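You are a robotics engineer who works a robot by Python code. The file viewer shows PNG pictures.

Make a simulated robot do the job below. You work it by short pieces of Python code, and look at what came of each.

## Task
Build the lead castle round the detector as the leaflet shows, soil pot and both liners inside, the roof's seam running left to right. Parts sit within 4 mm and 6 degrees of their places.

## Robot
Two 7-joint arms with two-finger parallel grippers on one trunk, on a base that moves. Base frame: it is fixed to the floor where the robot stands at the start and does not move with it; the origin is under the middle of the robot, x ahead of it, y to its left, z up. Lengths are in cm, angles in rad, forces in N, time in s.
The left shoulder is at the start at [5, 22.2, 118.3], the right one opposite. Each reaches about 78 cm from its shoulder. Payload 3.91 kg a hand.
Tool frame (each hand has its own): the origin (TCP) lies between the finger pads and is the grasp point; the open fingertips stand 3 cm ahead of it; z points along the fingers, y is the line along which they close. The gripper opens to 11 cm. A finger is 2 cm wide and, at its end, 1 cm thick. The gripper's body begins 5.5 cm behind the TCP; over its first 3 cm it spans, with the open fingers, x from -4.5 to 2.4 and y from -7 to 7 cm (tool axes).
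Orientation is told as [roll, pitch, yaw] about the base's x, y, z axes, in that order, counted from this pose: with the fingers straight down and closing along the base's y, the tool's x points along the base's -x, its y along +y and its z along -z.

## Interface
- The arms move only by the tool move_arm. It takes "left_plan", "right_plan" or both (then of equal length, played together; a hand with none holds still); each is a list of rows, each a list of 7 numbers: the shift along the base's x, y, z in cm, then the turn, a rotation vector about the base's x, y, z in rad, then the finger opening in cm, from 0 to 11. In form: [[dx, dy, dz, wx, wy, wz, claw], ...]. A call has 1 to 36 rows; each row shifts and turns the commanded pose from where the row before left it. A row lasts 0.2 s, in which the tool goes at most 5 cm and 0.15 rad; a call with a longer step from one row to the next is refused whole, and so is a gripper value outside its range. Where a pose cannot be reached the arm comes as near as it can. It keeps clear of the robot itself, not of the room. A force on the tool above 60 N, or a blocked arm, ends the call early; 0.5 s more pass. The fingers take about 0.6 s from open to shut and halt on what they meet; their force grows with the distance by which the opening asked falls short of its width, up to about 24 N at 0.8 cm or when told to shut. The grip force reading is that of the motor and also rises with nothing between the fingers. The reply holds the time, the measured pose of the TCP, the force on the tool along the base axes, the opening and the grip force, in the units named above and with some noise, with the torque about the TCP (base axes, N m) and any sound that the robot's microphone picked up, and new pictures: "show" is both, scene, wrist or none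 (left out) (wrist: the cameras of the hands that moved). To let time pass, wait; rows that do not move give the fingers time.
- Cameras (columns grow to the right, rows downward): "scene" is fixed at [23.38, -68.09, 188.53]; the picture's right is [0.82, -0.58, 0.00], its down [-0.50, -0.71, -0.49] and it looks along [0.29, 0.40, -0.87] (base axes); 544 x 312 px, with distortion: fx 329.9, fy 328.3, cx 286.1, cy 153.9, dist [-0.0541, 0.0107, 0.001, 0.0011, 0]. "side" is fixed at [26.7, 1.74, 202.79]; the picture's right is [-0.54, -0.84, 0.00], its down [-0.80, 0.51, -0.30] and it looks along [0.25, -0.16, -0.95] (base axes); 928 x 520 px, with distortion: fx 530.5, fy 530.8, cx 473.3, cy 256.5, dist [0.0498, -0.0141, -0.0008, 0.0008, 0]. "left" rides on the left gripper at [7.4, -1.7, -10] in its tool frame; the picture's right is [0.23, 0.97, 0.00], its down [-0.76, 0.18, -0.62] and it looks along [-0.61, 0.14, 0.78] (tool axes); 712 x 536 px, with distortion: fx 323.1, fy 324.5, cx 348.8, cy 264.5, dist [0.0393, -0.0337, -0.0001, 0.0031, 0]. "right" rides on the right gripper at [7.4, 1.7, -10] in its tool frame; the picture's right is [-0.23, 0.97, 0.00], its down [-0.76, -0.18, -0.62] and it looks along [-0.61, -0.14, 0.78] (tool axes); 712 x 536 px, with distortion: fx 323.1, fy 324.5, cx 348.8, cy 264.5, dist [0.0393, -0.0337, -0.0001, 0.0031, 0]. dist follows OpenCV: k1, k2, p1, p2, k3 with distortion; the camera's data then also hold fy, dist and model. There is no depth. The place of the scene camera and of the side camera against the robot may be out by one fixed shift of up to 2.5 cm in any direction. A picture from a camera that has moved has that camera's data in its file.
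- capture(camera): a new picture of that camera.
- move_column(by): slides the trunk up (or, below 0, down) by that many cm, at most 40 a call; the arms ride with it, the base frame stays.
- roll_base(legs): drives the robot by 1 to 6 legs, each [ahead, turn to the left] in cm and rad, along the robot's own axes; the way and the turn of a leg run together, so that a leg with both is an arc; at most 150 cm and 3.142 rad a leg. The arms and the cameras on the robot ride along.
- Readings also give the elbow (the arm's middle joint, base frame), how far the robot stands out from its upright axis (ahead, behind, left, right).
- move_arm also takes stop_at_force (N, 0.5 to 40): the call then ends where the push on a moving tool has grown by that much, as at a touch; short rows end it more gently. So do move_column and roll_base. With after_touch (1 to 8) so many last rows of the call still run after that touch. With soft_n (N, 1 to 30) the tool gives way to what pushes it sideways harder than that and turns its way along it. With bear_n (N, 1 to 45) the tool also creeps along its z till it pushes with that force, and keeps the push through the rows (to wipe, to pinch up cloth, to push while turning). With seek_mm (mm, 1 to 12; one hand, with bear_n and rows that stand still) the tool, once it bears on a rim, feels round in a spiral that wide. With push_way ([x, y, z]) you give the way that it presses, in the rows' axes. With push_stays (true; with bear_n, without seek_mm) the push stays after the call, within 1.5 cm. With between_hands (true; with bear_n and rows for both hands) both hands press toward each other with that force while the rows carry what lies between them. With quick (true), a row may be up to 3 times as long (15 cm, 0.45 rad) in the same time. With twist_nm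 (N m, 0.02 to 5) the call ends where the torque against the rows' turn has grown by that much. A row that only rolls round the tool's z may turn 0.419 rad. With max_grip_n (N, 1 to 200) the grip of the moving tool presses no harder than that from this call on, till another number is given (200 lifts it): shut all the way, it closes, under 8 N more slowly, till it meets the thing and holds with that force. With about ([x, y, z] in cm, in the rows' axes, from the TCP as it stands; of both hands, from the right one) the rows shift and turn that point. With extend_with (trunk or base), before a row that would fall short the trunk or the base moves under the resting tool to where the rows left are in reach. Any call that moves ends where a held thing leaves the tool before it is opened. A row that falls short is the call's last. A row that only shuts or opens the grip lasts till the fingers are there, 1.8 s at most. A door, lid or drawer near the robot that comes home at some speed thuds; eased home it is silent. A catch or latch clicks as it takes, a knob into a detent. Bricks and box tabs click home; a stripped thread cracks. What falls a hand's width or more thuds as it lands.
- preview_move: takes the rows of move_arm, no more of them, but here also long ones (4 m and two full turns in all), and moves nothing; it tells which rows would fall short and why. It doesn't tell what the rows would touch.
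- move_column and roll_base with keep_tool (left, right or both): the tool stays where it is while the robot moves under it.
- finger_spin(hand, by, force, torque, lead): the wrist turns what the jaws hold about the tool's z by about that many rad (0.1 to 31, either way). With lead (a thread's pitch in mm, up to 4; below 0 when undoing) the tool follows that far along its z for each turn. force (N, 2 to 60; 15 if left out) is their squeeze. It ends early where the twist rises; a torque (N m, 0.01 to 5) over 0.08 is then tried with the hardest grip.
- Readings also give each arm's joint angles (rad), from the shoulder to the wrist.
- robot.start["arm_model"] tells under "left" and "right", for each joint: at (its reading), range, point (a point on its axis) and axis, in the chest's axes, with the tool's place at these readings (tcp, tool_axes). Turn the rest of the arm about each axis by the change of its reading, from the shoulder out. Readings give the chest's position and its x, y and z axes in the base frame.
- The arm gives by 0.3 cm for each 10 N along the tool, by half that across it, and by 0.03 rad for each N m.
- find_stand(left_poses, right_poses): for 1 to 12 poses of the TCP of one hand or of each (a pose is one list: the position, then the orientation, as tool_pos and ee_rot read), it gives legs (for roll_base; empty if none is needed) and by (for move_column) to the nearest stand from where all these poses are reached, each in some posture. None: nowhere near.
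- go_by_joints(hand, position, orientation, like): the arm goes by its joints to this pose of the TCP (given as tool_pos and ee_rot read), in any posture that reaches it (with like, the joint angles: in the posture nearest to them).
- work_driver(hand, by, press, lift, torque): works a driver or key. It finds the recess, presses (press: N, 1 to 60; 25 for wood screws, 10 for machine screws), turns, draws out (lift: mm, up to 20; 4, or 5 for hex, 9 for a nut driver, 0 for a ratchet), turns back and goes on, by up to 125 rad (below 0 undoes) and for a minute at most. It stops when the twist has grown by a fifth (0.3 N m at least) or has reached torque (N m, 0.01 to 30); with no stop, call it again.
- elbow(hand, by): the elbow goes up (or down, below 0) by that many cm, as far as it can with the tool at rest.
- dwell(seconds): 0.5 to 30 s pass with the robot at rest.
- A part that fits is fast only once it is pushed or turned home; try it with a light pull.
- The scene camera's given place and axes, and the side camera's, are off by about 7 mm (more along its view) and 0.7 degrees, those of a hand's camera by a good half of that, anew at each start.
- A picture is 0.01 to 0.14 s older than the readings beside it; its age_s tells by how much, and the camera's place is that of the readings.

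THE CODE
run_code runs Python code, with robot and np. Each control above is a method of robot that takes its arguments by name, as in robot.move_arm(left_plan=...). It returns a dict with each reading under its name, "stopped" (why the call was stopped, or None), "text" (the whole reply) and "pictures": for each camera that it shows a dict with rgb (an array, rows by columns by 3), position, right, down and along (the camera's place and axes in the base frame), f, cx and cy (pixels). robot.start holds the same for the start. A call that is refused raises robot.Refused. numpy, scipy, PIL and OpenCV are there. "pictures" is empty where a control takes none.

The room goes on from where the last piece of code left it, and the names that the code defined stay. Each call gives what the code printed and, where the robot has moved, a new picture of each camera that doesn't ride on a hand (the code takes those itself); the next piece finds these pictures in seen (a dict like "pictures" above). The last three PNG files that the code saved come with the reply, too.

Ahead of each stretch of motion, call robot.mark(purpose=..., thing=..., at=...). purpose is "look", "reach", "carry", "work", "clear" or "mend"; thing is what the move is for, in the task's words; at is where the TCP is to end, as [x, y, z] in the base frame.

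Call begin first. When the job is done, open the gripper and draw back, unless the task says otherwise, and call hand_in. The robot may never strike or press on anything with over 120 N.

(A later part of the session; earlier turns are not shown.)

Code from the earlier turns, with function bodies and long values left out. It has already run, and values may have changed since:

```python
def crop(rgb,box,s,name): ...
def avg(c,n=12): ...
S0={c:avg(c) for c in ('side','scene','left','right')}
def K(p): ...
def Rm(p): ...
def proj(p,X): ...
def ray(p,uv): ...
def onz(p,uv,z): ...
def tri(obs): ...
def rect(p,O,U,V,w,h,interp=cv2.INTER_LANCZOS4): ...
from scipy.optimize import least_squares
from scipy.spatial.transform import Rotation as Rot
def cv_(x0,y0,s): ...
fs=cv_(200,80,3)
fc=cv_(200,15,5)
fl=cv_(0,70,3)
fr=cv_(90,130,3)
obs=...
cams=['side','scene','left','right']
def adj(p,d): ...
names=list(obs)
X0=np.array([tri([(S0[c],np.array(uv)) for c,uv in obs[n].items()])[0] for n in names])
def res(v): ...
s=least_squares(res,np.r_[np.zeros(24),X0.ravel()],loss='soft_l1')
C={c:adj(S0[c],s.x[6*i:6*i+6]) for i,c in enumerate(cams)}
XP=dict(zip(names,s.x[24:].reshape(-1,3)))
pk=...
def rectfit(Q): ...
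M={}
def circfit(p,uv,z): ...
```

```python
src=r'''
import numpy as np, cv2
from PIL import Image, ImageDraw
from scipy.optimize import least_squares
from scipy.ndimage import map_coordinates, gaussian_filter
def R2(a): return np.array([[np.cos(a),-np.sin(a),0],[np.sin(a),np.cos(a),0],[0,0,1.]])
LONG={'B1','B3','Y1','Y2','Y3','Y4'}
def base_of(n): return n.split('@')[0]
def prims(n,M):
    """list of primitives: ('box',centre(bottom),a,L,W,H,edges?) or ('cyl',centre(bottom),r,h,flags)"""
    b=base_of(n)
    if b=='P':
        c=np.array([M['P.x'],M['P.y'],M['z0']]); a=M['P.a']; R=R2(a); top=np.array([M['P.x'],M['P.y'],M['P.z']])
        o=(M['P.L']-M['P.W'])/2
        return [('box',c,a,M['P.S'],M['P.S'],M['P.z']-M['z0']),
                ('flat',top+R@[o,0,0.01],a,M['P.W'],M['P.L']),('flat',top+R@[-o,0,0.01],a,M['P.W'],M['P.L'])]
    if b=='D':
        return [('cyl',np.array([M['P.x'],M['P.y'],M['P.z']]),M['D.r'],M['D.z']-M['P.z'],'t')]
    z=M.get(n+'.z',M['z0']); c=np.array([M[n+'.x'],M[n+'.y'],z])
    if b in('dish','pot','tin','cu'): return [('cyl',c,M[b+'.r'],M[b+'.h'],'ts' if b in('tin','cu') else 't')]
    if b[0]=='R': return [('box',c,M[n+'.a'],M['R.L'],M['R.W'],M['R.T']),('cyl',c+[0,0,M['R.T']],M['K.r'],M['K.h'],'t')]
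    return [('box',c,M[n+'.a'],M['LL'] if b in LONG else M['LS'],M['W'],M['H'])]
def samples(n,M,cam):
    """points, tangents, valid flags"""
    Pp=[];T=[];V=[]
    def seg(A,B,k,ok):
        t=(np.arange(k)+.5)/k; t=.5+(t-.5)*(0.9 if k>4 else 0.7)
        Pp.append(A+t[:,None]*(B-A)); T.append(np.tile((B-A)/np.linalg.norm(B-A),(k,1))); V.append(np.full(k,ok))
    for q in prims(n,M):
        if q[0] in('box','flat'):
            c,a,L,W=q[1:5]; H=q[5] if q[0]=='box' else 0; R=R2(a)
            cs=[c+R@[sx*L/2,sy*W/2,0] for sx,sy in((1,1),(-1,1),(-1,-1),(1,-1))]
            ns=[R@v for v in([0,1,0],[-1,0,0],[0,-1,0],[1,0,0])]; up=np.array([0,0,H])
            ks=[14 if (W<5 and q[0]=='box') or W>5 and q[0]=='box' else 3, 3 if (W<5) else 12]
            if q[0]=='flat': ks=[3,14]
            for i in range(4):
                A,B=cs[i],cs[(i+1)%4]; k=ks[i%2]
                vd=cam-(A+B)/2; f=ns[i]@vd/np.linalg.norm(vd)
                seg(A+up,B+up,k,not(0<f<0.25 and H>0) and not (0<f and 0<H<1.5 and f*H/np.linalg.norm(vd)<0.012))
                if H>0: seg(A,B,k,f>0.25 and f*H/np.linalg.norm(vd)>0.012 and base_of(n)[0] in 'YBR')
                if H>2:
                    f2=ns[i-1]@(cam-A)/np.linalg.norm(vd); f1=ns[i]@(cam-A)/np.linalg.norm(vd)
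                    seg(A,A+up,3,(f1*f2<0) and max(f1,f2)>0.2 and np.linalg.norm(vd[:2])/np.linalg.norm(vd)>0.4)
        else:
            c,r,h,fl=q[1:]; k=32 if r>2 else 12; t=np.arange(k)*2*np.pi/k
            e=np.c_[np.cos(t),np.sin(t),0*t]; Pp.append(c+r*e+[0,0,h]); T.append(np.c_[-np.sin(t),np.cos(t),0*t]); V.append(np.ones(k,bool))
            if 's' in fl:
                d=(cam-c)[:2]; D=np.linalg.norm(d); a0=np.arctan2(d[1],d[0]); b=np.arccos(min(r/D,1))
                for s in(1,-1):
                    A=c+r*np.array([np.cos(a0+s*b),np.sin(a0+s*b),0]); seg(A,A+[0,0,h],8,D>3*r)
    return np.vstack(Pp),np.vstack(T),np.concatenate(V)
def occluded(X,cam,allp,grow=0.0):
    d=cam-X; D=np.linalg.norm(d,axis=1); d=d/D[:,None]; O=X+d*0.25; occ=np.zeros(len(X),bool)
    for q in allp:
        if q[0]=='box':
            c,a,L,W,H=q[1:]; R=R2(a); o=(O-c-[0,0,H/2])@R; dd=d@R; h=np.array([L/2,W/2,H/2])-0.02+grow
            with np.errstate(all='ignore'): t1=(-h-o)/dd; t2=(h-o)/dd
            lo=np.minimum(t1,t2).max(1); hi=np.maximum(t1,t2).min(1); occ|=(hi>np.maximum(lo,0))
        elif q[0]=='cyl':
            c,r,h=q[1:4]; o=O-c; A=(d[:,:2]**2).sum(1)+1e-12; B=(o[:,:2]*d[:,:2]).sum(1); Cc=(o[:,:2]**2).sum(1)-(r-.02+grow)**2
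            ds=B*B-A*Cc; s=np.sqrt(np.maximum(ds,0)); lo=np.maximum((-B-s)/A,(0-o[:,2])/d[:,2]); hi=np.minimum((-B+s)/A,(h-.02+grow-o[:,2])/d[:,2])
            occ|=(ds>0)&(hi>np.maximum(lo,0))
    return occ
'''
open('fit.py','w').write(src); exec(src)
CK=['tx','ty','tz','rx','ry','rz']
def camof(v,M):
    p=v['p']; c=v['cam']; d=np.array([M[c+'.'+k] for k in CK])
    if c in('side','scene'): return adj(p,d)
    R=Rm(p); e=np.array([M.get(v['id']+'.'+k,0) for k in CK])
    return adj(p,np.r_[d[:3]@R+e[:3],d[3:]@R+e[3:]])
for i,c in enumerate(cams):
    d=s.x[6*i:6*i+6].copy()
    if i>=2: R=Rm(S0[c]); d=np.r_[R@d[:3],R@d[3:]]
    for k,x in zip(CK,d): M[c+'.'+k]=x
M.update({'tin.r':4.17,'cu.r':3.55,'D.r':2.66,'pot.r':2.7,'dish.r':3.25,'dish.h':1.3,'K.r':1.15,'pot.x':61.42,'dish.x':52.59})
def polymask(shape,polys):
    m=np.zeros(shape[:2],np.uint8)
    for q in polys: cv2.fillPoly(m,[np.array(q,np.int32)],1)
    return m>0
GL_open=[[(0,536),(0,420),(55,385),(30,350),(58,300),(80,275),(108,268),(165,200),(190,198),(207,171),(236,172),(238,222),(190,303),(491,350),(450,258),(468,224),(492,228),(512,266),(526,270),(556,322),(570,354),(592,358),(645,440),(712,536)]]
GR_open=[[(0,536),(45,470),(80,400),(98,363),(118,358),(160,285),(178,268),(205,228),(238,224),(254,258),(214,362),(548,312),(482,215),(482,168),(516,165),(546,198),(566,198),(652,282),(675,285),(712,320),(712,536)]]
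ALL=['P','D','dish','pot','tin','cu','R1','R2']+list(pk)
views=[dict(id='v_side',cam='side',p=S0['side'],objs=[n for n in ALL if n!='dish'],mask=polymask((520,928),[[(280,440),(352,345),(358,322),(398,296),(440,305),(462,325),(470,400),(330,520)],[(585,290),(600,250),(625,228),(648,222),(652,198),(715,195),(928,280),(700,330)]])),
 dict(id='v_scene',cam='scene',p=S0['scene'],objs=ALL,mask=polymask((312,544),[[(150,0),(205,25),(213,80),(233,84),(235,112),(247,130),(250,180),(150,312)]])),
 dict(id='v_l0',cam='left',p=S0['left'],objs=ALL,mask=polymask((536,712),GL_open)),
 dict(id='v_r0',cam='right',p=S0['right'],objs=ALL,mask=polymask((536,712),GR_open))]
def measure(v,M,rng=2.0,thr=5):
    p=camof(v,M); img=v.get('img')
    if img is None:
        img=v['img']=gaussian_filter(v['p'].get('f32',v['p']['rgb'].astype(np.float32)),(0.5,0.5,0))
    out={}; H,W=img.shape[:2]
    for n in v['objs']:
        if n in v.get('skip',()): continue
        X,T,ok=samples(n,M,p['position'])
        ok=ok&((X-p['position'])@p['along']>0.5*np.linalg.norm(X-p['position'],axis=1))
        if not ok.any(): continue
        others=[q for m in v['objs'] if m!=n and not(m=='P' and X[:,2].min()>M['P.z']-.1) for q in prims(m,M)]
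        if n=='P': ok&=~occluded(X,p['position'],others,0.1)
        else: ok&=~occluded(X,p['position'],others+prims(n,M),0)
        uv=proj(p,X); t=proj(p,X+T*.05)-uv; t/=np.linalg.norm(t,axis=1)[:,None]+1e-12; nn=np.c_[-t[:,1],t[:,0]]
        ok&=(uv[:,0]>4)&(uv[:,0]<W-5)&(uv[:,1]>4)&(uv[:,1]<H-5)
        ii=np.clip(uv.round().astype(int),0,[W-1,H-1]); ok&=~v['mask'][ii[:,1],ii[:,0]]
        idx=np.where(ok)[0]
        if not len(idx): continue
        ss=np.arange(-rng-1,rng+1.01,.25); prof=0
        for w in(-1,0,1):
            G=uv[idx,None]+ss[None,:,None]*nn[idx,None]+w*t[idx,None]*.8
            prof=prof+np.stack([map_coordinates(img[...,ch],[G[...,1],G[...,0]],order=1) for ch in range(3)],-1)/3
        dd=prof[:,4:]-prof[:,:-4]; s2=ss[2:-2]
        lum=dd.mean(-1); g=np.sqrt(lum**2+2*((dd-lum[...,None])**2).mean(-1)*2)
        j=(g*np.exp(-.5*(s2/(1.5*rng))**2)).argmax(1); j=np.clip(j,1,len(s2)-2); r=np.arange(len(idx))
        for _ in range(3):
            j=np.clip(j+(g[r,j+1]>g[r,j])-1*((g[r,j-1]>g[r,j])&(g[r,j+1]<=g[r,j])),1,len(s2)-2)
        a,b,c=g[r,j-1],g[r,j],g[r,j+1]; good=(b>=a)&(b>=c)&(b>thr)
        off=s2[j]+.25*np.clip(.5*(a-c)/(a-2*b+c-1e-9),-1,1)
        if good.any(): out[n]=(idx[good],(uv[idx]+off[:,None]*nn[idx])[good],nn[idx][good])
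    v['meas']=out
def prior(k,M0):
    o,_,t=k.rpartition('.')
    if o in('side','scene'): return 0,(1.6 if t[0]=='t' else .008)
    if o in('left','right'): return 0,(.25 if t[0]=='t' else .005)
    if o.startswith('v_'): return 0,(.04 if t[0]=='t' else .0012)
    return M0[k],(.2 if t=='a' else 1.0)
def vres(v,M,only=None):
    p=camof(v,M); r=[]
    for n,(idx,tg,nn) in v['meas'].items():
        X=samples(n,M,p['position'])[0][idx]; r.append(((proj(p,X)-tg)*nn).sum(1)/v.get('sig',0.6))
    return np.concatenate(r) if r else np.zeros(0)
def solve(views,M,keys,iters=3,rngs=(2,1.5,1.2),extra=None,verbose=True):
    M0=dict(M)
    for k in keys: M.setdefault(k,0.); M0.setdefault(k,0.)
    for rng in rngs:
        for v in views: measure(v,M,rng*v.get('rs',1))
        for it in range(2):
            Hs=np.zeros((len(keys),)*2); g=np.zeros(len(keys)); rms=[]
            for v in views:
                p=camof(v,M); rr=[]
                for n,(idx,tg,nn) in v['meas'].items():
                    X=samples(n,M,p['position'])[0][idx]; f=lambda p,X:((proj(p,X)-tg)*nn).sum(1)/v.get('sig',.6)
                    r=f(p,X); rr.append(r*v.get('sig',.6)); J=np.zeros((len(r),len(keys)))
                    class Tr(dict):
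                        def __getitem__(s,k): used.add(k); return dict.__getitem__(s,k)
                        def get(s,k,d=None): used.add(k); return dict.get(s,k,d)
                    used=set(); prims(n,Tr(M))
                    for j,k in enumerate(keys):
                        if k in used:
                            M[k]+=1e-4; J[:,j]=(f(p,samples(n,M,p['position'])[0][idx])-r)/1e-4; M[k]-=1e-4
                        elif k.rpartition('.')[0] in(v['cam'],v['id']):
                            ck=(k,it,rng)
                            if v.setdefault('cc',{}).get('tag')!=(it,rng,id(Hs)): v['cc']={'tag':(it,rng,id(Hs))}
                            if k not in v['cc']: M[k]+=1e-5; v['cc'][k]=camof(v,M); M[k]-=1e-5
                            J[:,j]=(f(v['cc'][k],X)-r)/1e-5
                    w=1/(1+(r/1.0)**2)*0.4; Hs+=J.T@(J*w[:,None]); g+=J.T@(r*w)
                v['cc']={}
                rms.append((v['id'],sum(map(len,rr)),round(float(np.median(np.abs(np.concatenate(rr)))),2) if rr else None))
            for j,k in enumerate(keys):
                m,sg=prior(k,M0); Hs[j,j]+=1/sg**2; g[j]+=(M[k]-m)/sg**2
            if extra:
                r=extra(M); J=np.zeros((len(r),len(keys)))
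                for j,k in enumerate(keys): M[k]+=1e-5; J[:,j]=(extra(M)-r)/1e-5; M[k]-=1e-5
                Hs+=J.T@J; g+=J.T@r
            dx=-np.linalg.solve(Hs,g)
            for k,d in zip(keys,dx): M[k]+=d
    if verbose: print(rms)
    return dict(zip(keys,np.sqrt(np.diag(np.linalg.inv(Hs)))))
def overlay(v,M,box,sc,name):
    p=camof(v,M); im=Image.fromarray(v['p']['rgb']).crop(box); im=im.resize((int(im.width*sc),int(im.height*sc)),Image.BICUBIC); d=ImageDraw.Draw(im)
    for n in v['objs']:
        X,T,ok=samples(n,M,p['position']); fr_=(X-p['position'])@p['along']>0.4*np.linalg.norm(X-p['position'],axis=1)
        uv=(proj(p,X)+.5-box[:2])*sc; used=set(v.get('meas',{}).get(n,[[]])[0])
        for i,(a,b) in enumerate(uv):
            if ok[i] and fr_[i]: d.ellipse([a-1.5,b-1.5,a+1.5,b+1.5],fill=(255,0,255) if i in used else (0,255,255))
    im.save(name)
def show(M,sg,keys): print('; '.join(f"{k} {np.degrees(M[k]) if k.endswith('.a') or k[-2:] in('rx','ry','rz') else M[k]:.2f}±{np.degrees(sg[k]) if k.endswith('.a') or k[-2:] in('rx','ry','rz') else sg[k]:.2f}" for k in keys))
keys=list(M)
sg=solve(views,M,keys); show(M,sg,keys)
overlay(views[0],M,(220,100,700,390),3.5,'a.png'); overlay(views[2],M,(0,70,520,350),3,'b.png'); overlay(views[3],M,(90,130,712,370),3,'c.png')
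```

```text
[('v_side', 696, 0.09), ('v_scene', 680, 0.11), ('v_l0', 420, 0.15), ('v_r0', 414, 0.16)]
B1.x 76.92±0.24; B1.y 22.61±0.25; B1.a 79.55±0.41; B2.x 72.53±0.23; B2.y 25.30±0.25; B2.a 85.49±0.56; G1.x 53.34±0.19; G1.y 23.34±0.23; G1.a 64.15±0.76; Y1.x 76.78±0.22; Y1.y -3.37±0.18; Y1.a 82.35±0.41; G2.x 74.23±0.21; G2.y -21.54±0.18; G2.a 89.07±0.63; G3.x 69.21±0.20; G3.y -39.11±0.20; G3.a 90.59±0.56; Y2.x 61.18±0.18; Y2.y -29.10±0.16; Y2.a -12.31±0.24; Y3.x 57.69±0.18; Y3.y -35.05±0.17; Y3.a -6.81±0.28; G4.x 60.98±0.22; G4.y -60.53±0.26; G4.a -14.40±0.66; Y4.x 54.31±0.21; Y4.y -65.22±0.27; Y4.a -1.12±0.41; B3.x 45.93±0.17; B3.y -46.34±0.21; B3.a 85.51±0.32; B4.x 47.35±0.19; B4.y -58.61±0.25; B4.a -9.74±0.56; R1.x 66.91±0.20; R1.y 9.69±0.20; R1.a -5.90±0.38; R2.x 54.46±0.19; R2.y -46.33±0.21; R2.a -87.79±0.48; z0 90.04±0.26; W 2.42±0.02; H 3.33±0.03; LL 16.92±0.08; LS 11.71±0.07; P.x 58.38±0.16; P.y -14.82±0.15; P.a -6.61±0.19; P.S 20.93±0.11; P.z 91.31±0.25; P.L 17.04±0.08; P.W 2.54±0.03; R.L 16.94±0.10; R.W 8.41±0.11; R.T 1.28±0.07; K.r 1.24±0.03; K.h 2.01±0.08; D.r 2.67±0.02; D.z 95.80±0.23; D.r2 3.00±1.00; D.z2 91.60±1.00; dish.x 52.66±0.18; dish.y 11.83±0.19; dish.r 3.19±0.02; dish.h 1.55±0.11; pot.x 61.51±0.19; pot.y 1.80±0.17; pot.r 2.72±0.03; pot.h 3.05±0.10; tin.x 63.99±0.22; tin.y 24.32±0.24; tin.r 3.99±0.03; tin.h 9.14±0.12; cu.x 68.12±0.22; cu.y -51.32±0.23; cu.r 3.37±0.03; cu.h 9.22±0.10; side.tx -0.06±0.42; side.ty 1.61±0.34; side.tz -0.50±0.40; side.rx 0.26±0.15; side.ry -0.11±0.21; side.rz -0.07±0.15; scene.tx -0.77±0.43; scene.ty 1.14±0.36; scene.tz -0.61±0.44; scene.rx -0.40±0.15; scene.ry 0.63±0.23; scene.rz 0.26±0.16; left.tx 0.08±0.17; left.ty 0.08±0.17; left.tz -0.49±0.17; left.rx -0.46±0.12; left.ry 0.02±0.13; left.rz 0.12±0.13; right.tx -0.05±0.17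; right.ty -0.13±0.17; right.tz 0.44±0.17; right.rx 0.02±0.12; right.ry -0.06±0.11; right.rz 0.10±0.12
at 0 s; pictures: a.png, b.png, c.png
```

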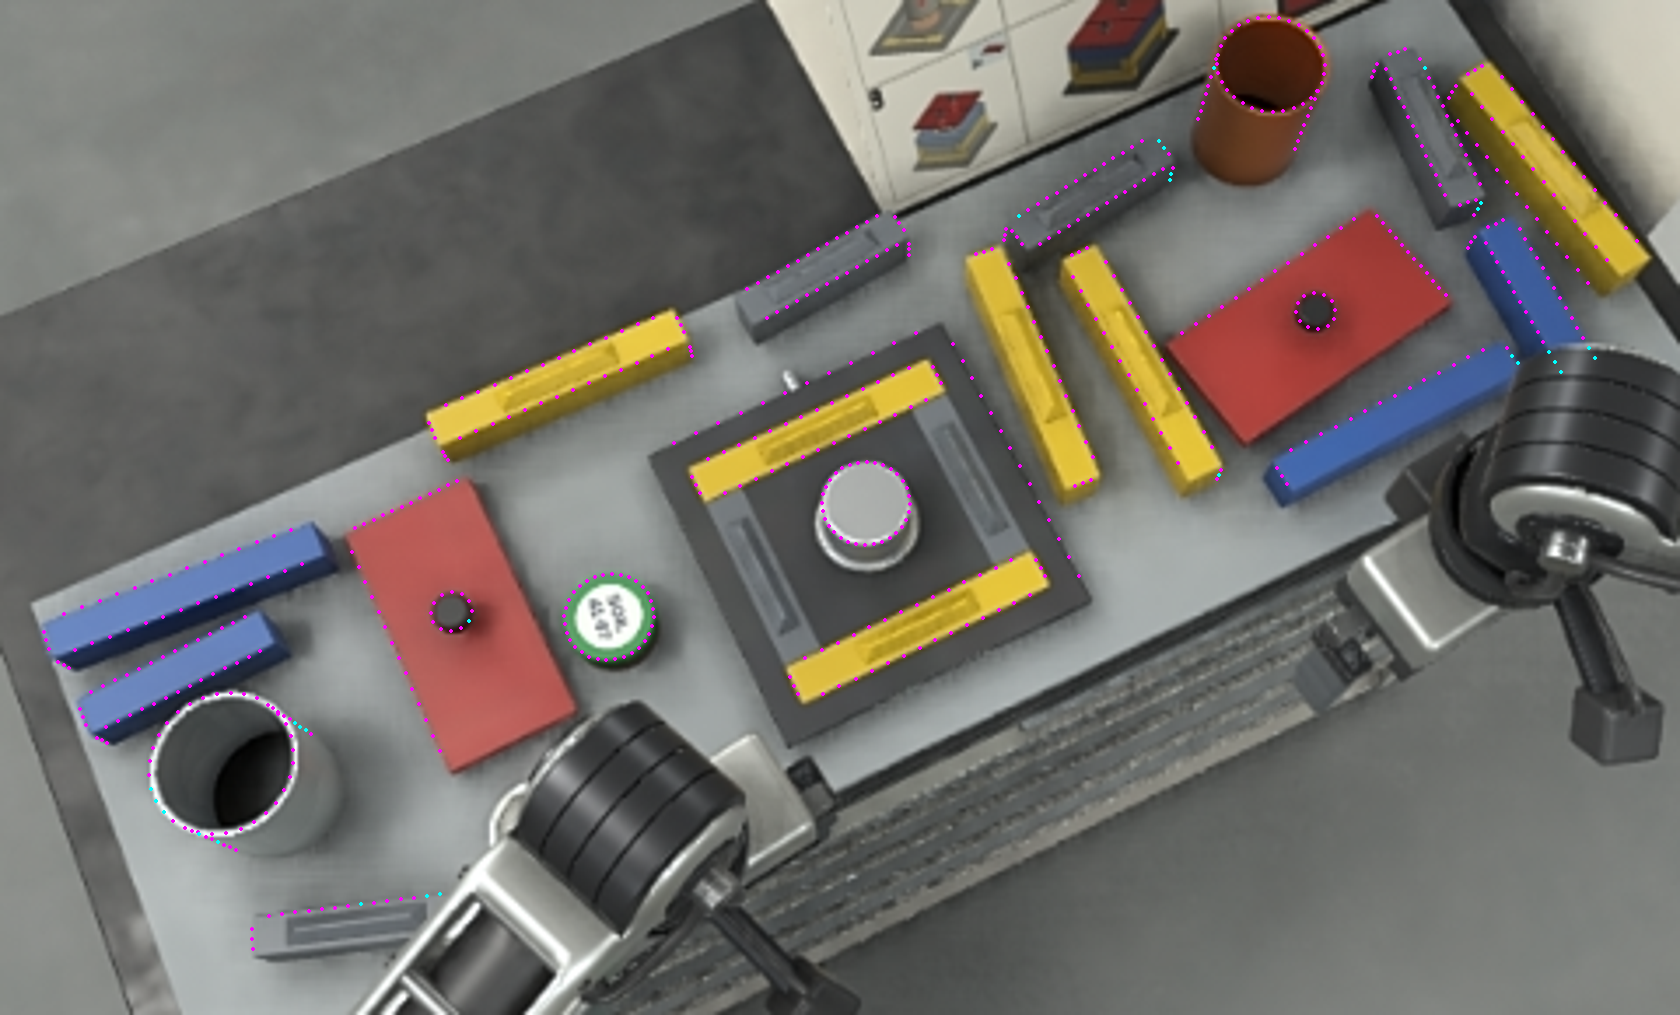

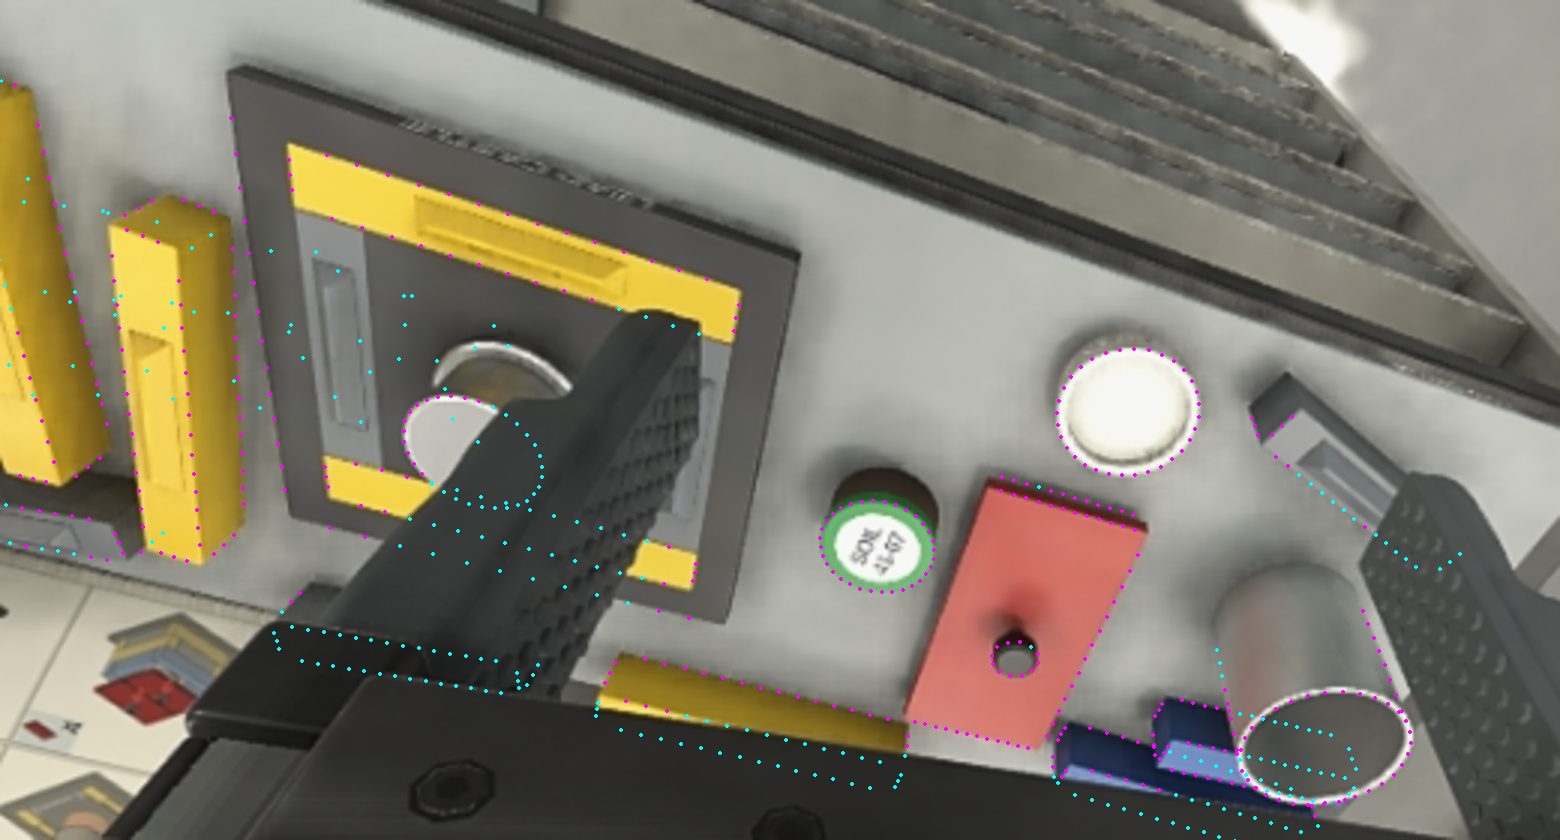

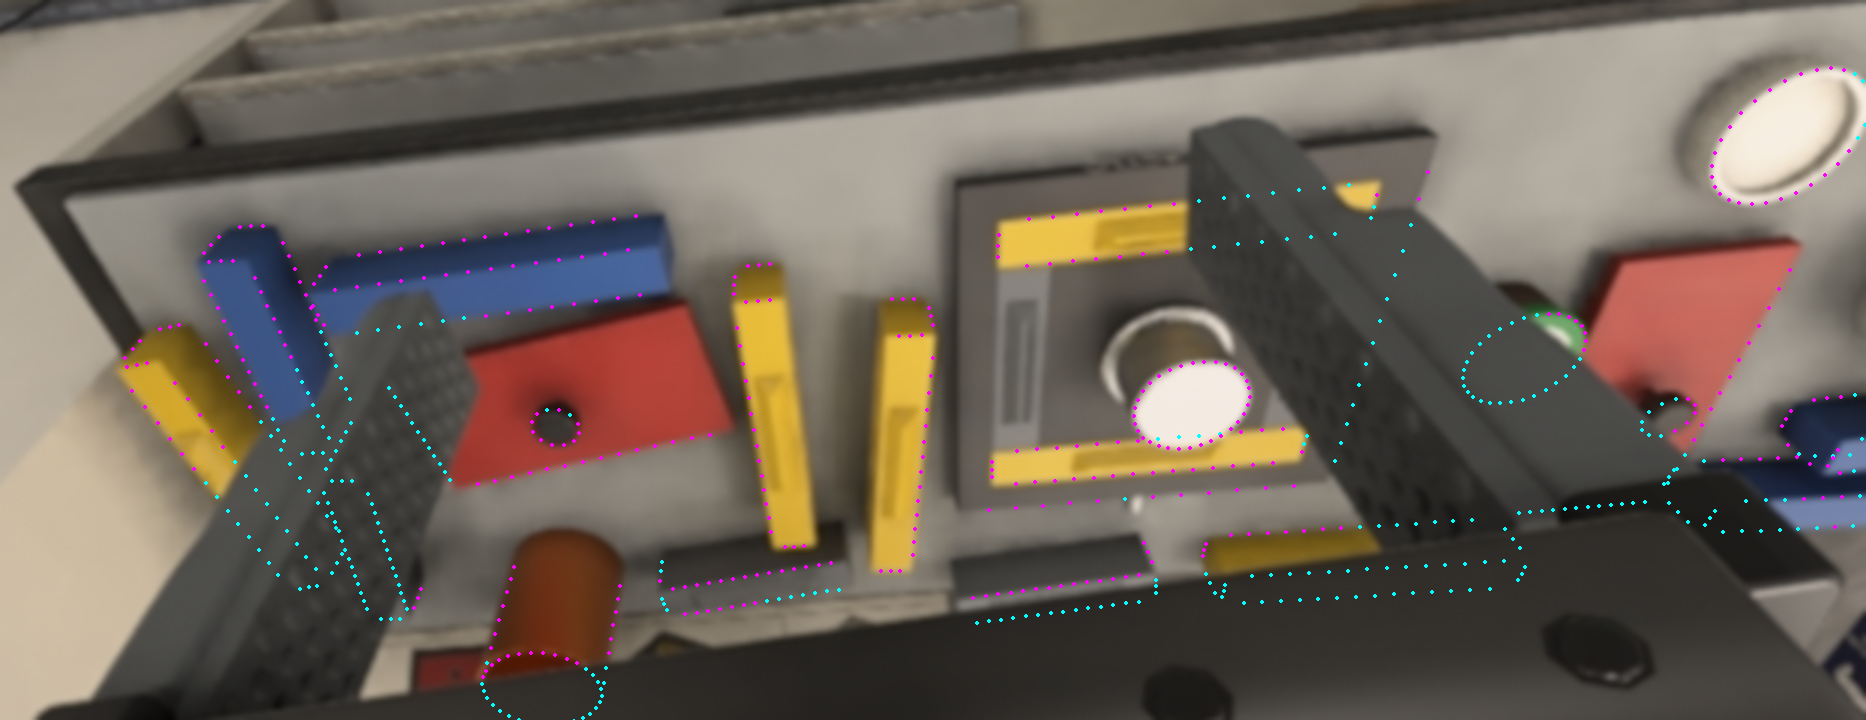

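```python
C={v['cam']:camof(v,M) for v in views}
crop(S0['scene']['rgb'],(0,80,340,312),4,'a.png')
crop(S0['side']['rgb'],(250,250,750,520),3,'b.png')
print('bench foot (right cam)',onz(C['right'],[(496/2,163/2),(1114/2,79/2)],0), onz(C['right'],[(496/2,163/2),(1114/2,79/2)],10))
print('bench foot (left cam)',onz(C['left'],[(862/2,176/2),(380/2,0)],0))
print('side', onz(C['side'],[(372,418),(605,310)],0))
for z in (0,8,15,25): print(z,onz(C['scene'],[(197,276),(212,265),(200,222),(208,232)],z).round(1).tolist())
```

```text
bench foot (right cam) [[ 38.15 -67.88   0.  ]
 [ 50.55  37.96   0.  ]] [[ 37.18 -64.82  10.  ]
 [ 48.64  33.03  10.  ]]
bench foot (left cam) [[ 49.76  37.67   0.  ]
 [ 43.63 -44.95   0.  ]]
side [[ 49.06  33.89   0.  ]
 [ 35.12 -61.3    0.  ]]
0 [[-2.3, -16.2, 0.0], [7.4, -15.8, 0.0], [13.6, 9.9, 0.0], [14.6, 1.9, 0.0]]
8 [[-1.2, -18.3, 8.0], [8.0, -17.9, 8.0], [14.0, 6.6, 8.0], [15.0, -1.0, 8.0]]
15 [[-0.3, -20.2, 15.0], [8.6, -19.8, 15.0], [14.4, 3.7, 15.0], [15.3, -3.6, 15.0]]
25 [[1.0, -22.9, 25.0], [9.4, -22.6, 25.0], [14.8, -0.4, 25.0], [15.7, -7.3, 25.0]]
at 0 s; pictures: a.png, b.png
```

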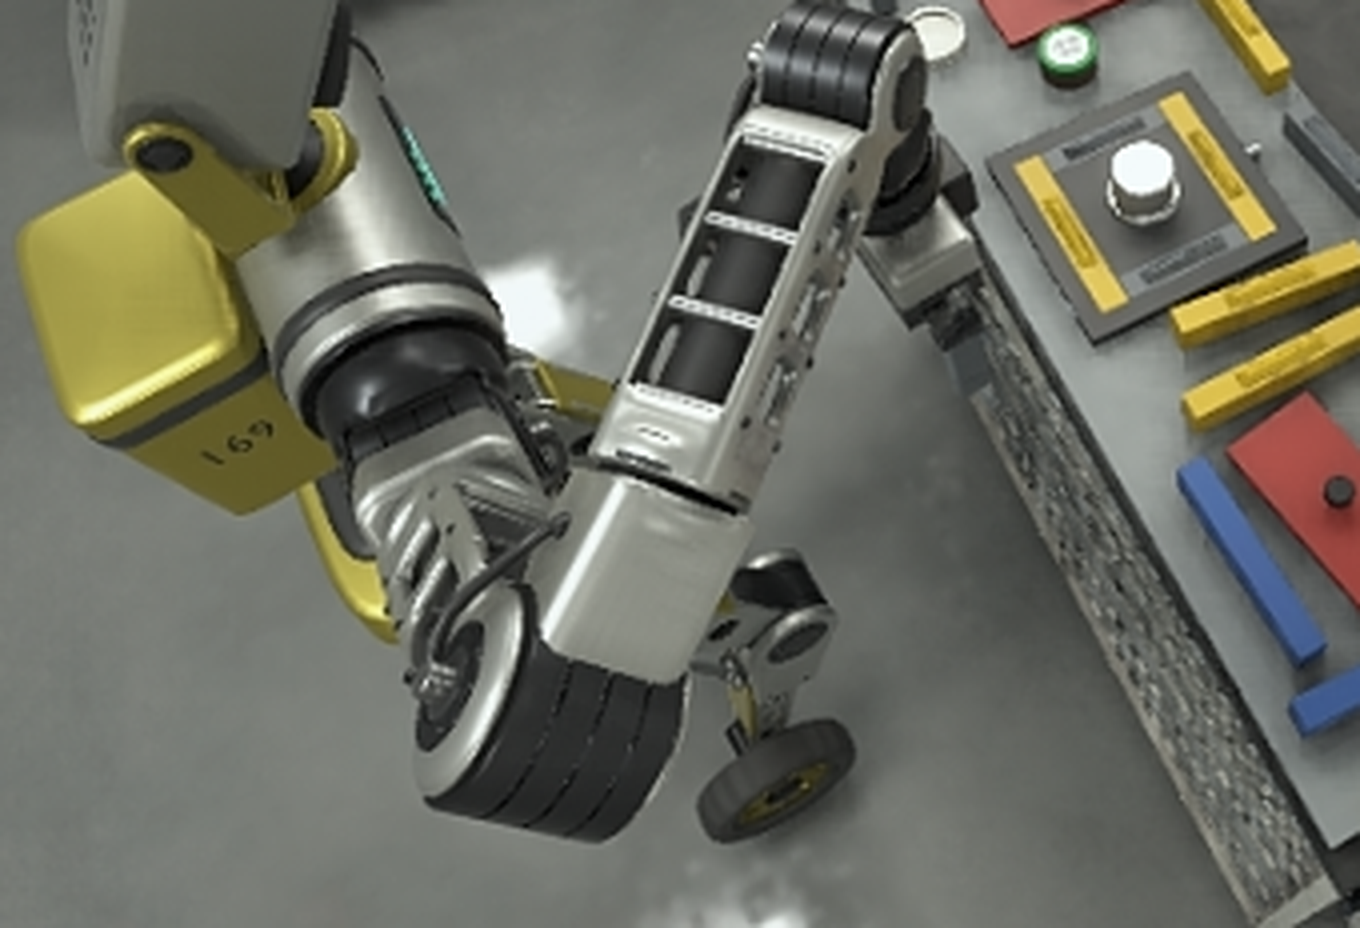

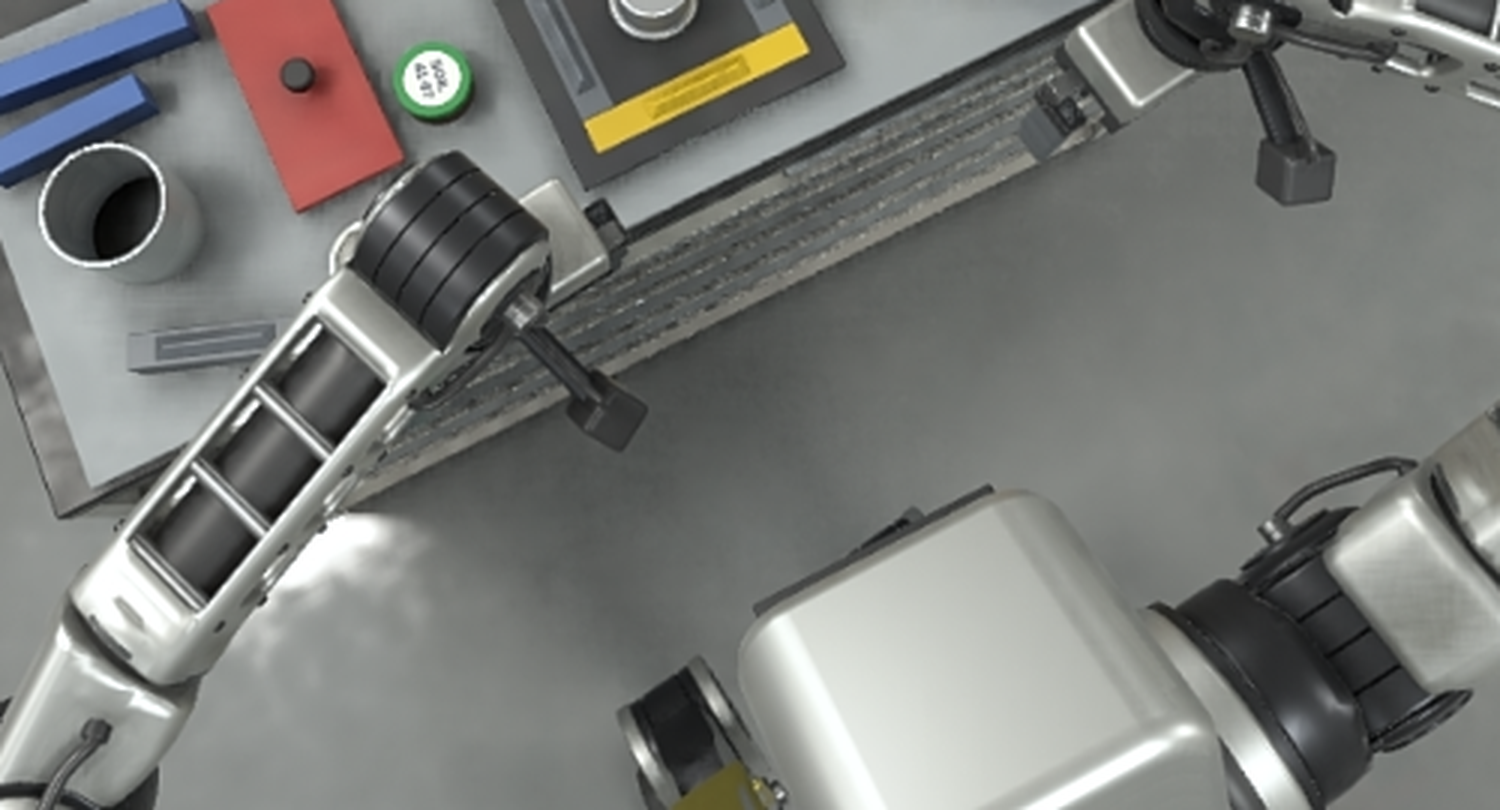

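```python
print('skirting',onz(C['right'],[(0,305/2),(370/2,250/2)],0), onz(C['side'],[(745,228),(900,140)],0))
im=Image.fromarray(np.clip((S0['left']['f32']/255)**0.55*255,0,255).astype(np.uint8))
im.crop((20,150,260,400)).resize((1200,1250),Image.LANCZOS).save('a.png')
im.crop((430,210,670,460)).resize((1200,1250),Image.LANCZOS).save('b.png')
im=Image.fromarray(np.clip((S0['right']['f32']/255)**0.55*255,0,255).astype(np.uint8))
im.crop((60,150,712,410)).resize((1956,780),Image.LANCZOS).save('c.png')
```

```text
skirting [[  37.   -179.87    0.  ]
 [  46.31  -97.94    0.  ]] [[  31.93 -128.16    0.  ]
 [  27.44 -206.42    0.  ]]
at 0 s; pictures: a.png, b.png, c.png
```

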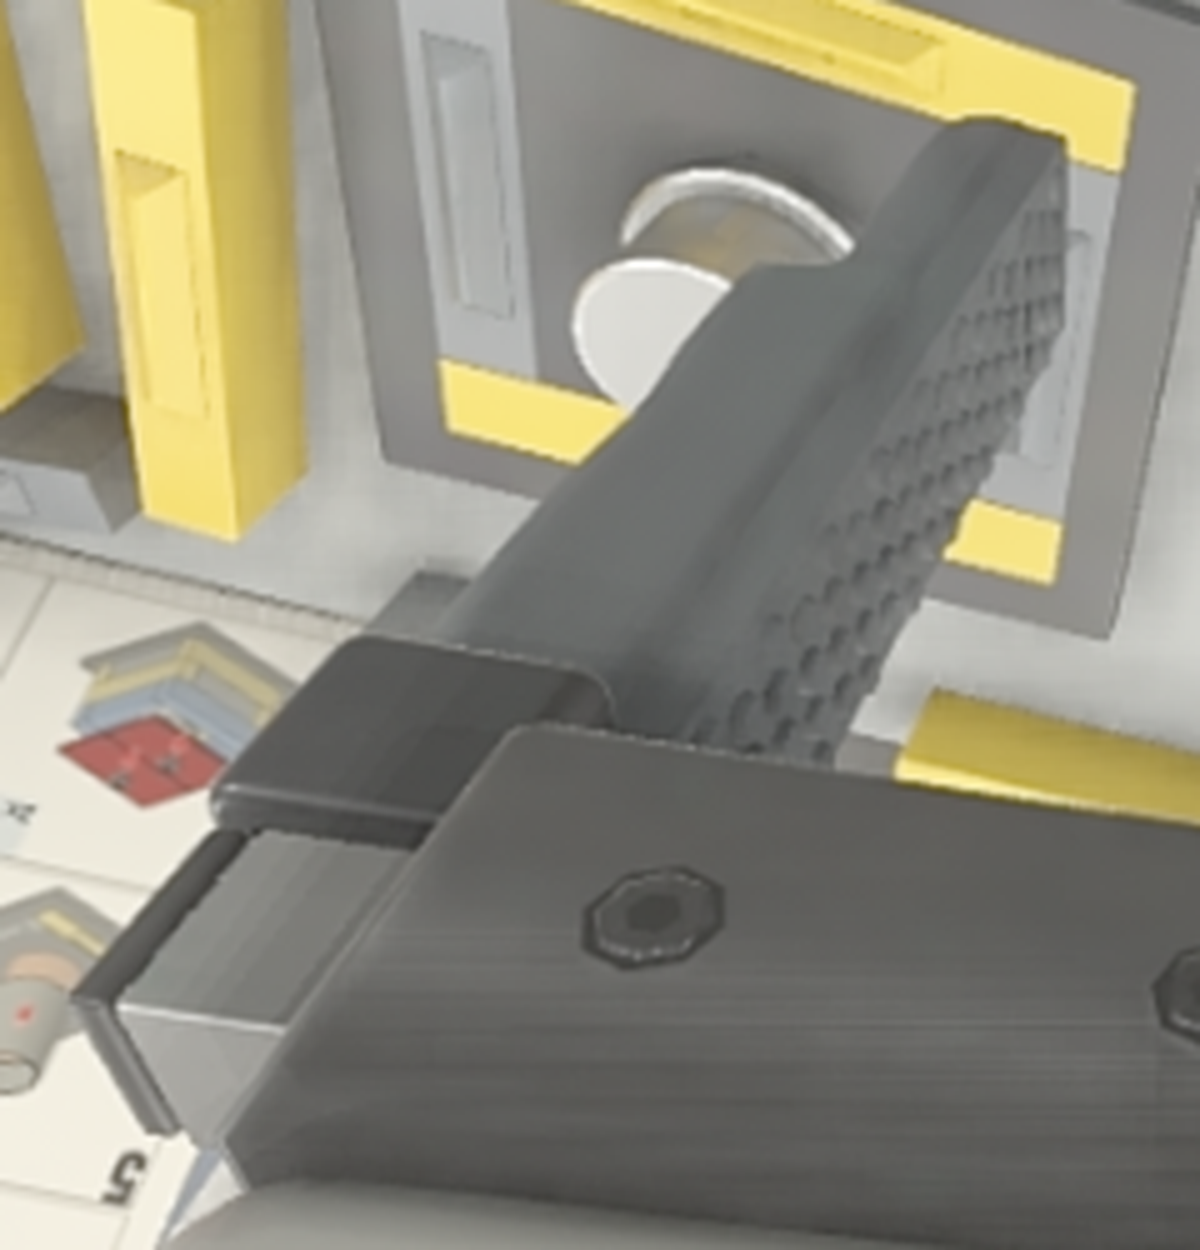

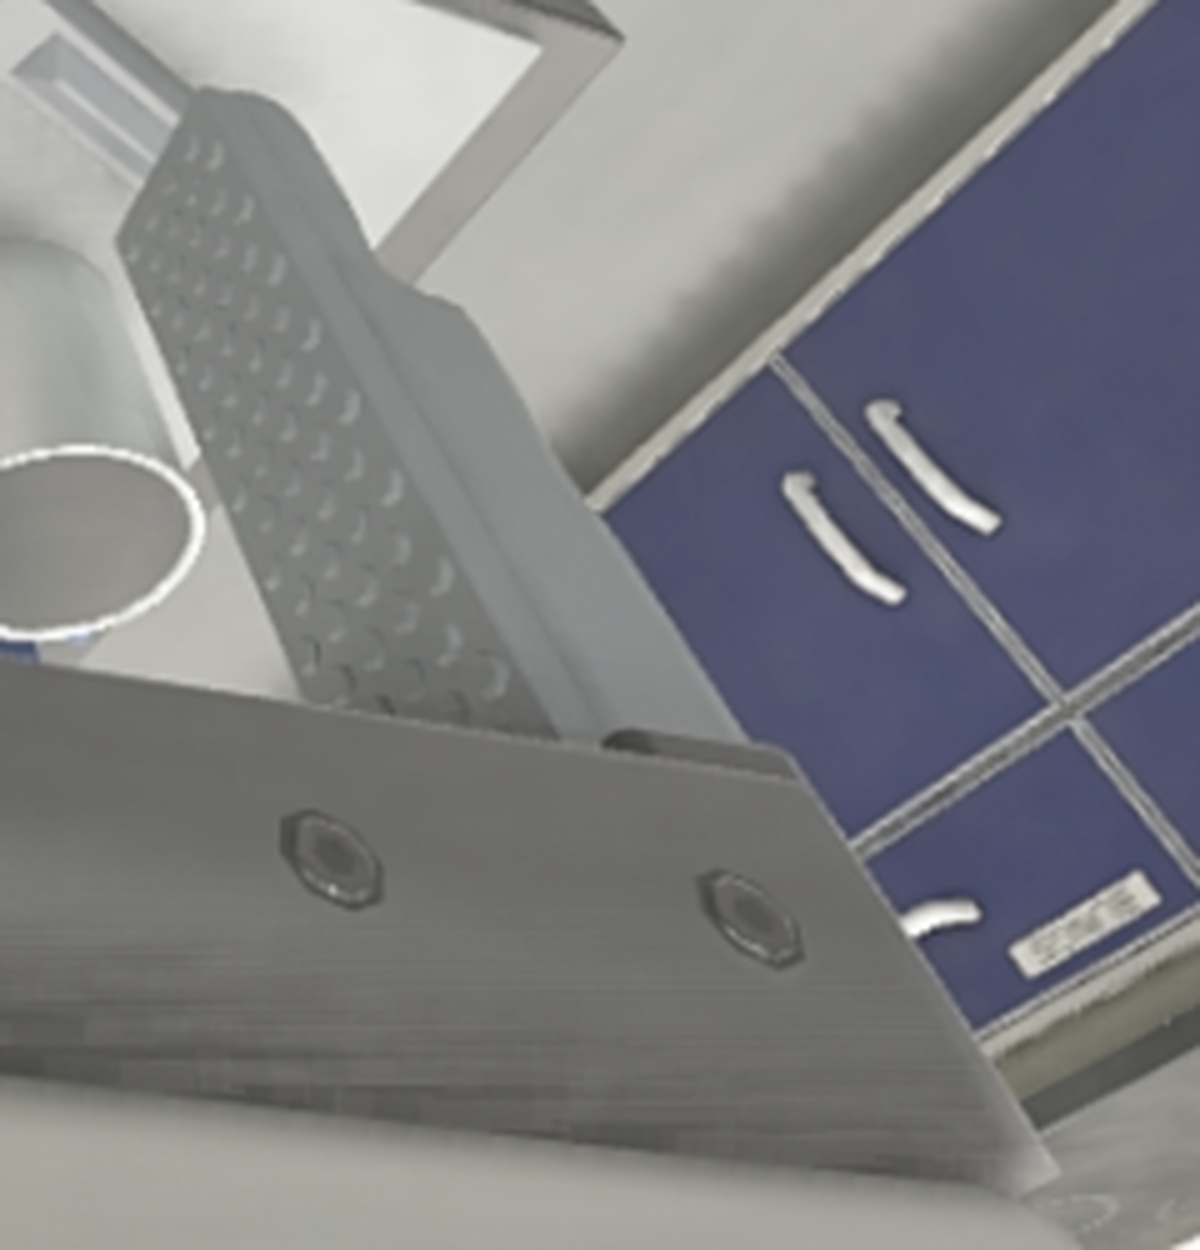

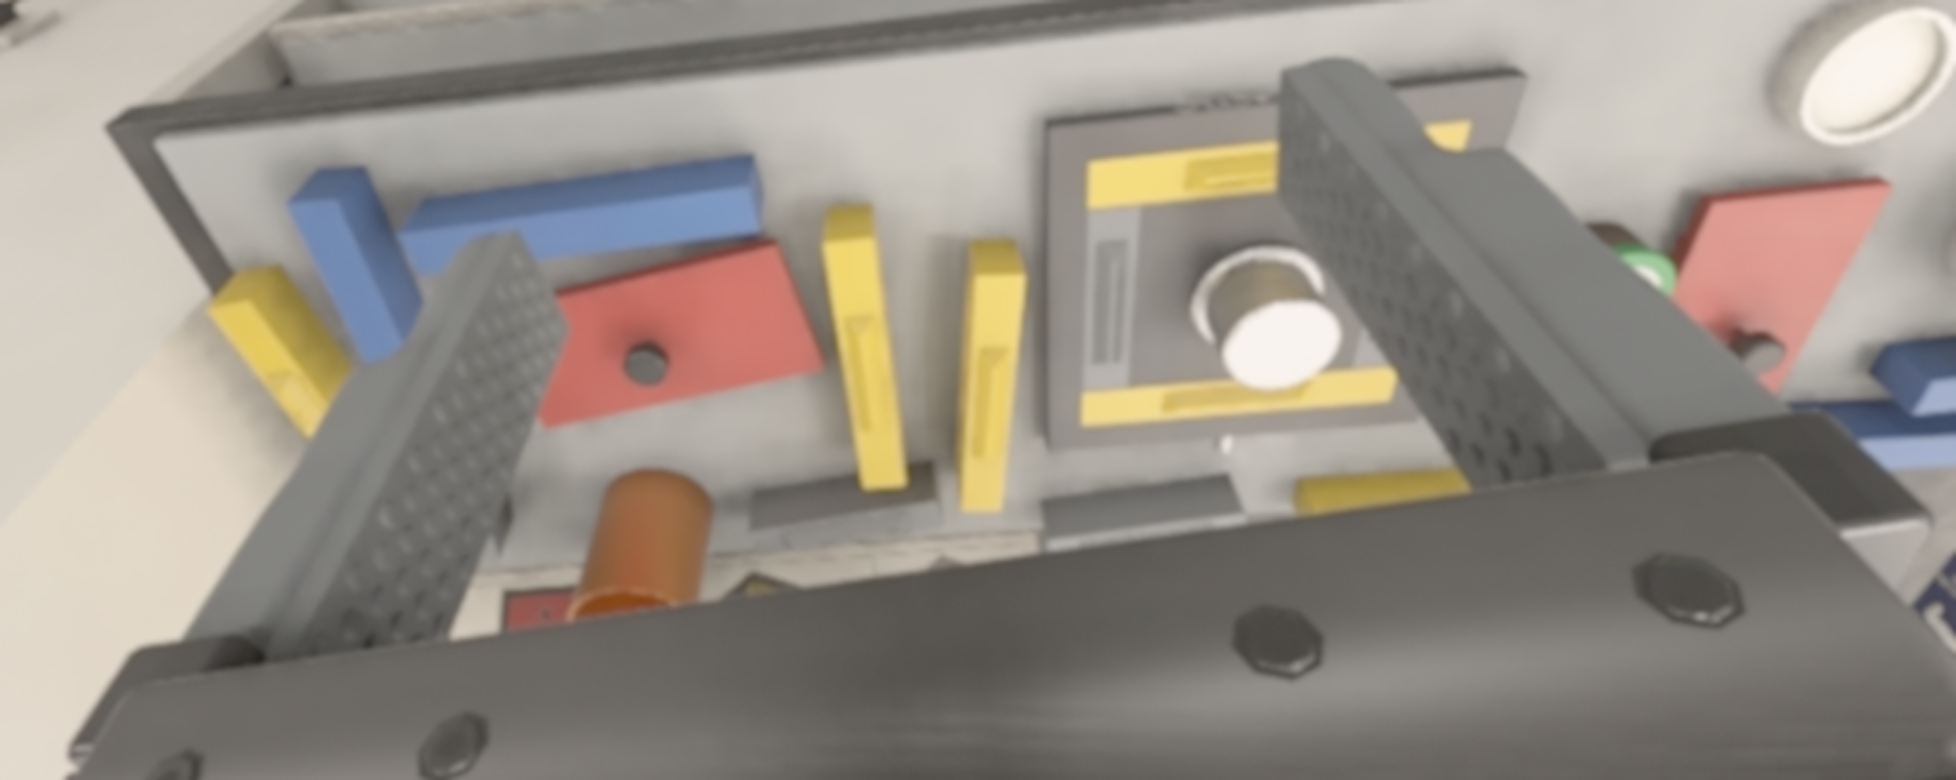

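```python
T0=np.array([[-1,0,0],[0,1,0],[0,0,-1.]])
def Rtool(e): return Rot.from_euler('xyz',e).as_matrix()@T0
st=robot.start
def totool(p,uv,hand,r,axis=0,val=1.0):
    R=Rtool(r[hand+'_ee_rot']); o=(p['position']-np.array(r[hand+'_tool_pos']))@R; d=ray(p,uv)@R
    return o+d*((val-o[axis])/d[:,axis])[:,None]
fa=cv_(20,150,5); fb=cv_(430,210,5); fcc=cv_(60,150,3)
for nm,p in (('raw',S0['left']),('adj',C['left'])):
    print(nm,(p['position']-np.array(st['left_tool_pos']))@Rtool(st['left_ee_rot']))
    print(totool(p,[fa(1064,138),fa(990,116),fa(945,130),fa(840,262),fa(755,268),fa(660,375),fa(560,480),fa(445,632),fa(668,745)],'left',st).tolist().__repr__()[:0],totool(p,[fa(1064,138),fa(990,116),fa(945,130),fa(840,262),fa(755,268),fa(660,375),fa(560,480),fa(445,632),fa(668,745)],'left',st))
    print(totool(p,[fb(197,90),fb(270,98),fb(385,272),fb(462,306),fb(560,470),fb(750,742),fb(563,740)],'left',st))
    print('pad corners',totool(p,[fa(1064,138),fa(1064,325),fa(832,760),fa(668,745)],'left',st,1,-5.5),totool(p,[fb(197,90),fb(114,240),fb(305,700),fb(563,740)],'left',st,1,5.5))
for nm,p in (('raw',S0['right']),('adj',C['right'])):
    print('R pad corners',totool(p,[fcc(1283,72),fcc(1280,200),fcc(1470,490),fcc(1605,470)],'right',st,1,5.5),totool(p,[fcc(518,233),fcc(570,325),fcc(447,638),fcc(298,655)],'right',st,1,-5.5))
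# wall corner
for p,uv in ((C['right'],[(0,395),(127,257)]),(C['side'],[(692,168),(835,0)]),(C['scene'],[(335,312),(544,205)])):
    d=ray(p,uv); print(p['position'][:2],np.degrees(np.arctan2(d[:,1],d[:,0])))
print(onz(C['side'],[(655,75),(697,5)],0))
```

```text
raw [ 7.4  -1.69 -9.93]
 [[ 1.   -5.09  2.59]
 [ 1.   -5.7   2.69]
 [ 1.   -5.92  2.3 ]
 [ 1.   -5.9   0.11]
 [ 1.   -6.34 -0.17]
 [ 1.   -6.33 -1.52]
 [ 1.   -6.35 -2.62]
 [ 1.   -6.27 -3.88]
 [ 1.   -5.01 -4.37]]
[[ 1.    5.34  2.57]
 [ 1.    6.1   2.71]
 [ 1.    6.2   0.19]
 [ 1.    6.74 -0.08]
 [ 1.    6.66 -1.88]
 [ 1.    6.76 -4.08]
 [ 1.    5.43 -4.29]]
pad corners [[ 0.22 -5.5   4.12]
 [-1.8  -5.5   4.17]
 [-1.99 -5.5  -1.68]
 [ 0.06 -5.5  -3.55]] [[ 0.85  5.5   2.85]
 [-0.93  5.5   2.86]
 [-0.92  5.5  -2.61]
 [ 0.93  5.5  -4.23]]
adj [  7.66  -1.67 -10.37]
 [[ 1.   -5.12  2.45]
 [ 1.   -5.75  2.56]
 [ 1.   -5.98  2.16]
 [ 1.   -5.98 -0.06]
 [ 1.   -6.43 -0.35]
 [ 1.   -6.43 -1.72]
 [ 1.   -6.47 -2.85]
 [ 1.   -6.39 -4.13]
 [ 1.   -5.1  -4.65]]
[[ 1.    5.57  2.37]
 [ 1.    6.34  2.5 ]
 [ 1.    6.45 -0.05]
 [ 1.    7.01 -0.32]
 [ 1.    6.94 -2.15]
 [ 1.    7.06 -4.4 ]
 [ 1.    5.69 -4.61]]
pad corners [[ 0.26 -5.5   3.87]
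 [-1.78 -5.5   3.9 ]
 [-1.87 -5.5  -2.09]
 [ 0.21 -5.5  -3.97]] [[ 1.06  5.5   2.25]
 [-0.71  5.5   2.25]
 [-0.69  5.5  -3.16]
 [ 1.17  5.5  -4.76]]
R pad corners [[ 1.86  5.5   0.69]
 [ 0.17  5.5   0.63]
 [ 0.17  5.5  -4.25]
 [ 1.82  5.5  -5.57]] [[ 0.55 -5.5   3.3 ]
 [-1.42 -5.5   3.37]
 [-1.42 -5.5  -2.93]
 [ 0.53 -5.5  -4.44]]
R pad corners [[ 1.55  5.5   1.39]
 [-0.19  5.5   1.34]
 [-0.19  5.5  -3.67]
 [ 1.5   5.5  -5.03]] [[ 0.5  -5.5   3.56]
 [-1.44 -5.5   3.63]
 [-1.45 -5.5  -2.59]
 [ 0.48 -5.5  -4.08]]
[ 25.26 -27.4 ] [-62.69 -61.71]
[26.64  3.35] [-74.11 -74.07]
[ 22.61 -66.95] [-14.22 -11.99]
[[ 107.99 -143.08    0.  ]
 [ 126.92 -181.88   -0.  ]]
at 0 s; pictures: none, as the robot has not moved
```

```python
def en(p,box,s,name,g=1.0):
    a=p.get('f32',p['rgb'].astype(np.float32))[box[1]:box[3],box[0]:box[2]]
    a=np.clip((a/255)**g*255,0,255).astype(np.uint8); im=Image.fromarray(a); im.resize((int(im.width*s),int(im.height*s)),Image.LANCZOS).save(name)
en(S0['side'],(580,0,900,250),4,'a.png',1.6); en(S0['scene'],(300,150,544,312),5,'b.png',1.6); en(S0['right'],(0,100,260,536),3,'c.png',1.3)
```

```text
at 0 s; pictures: a.png, b.png, c.png
```

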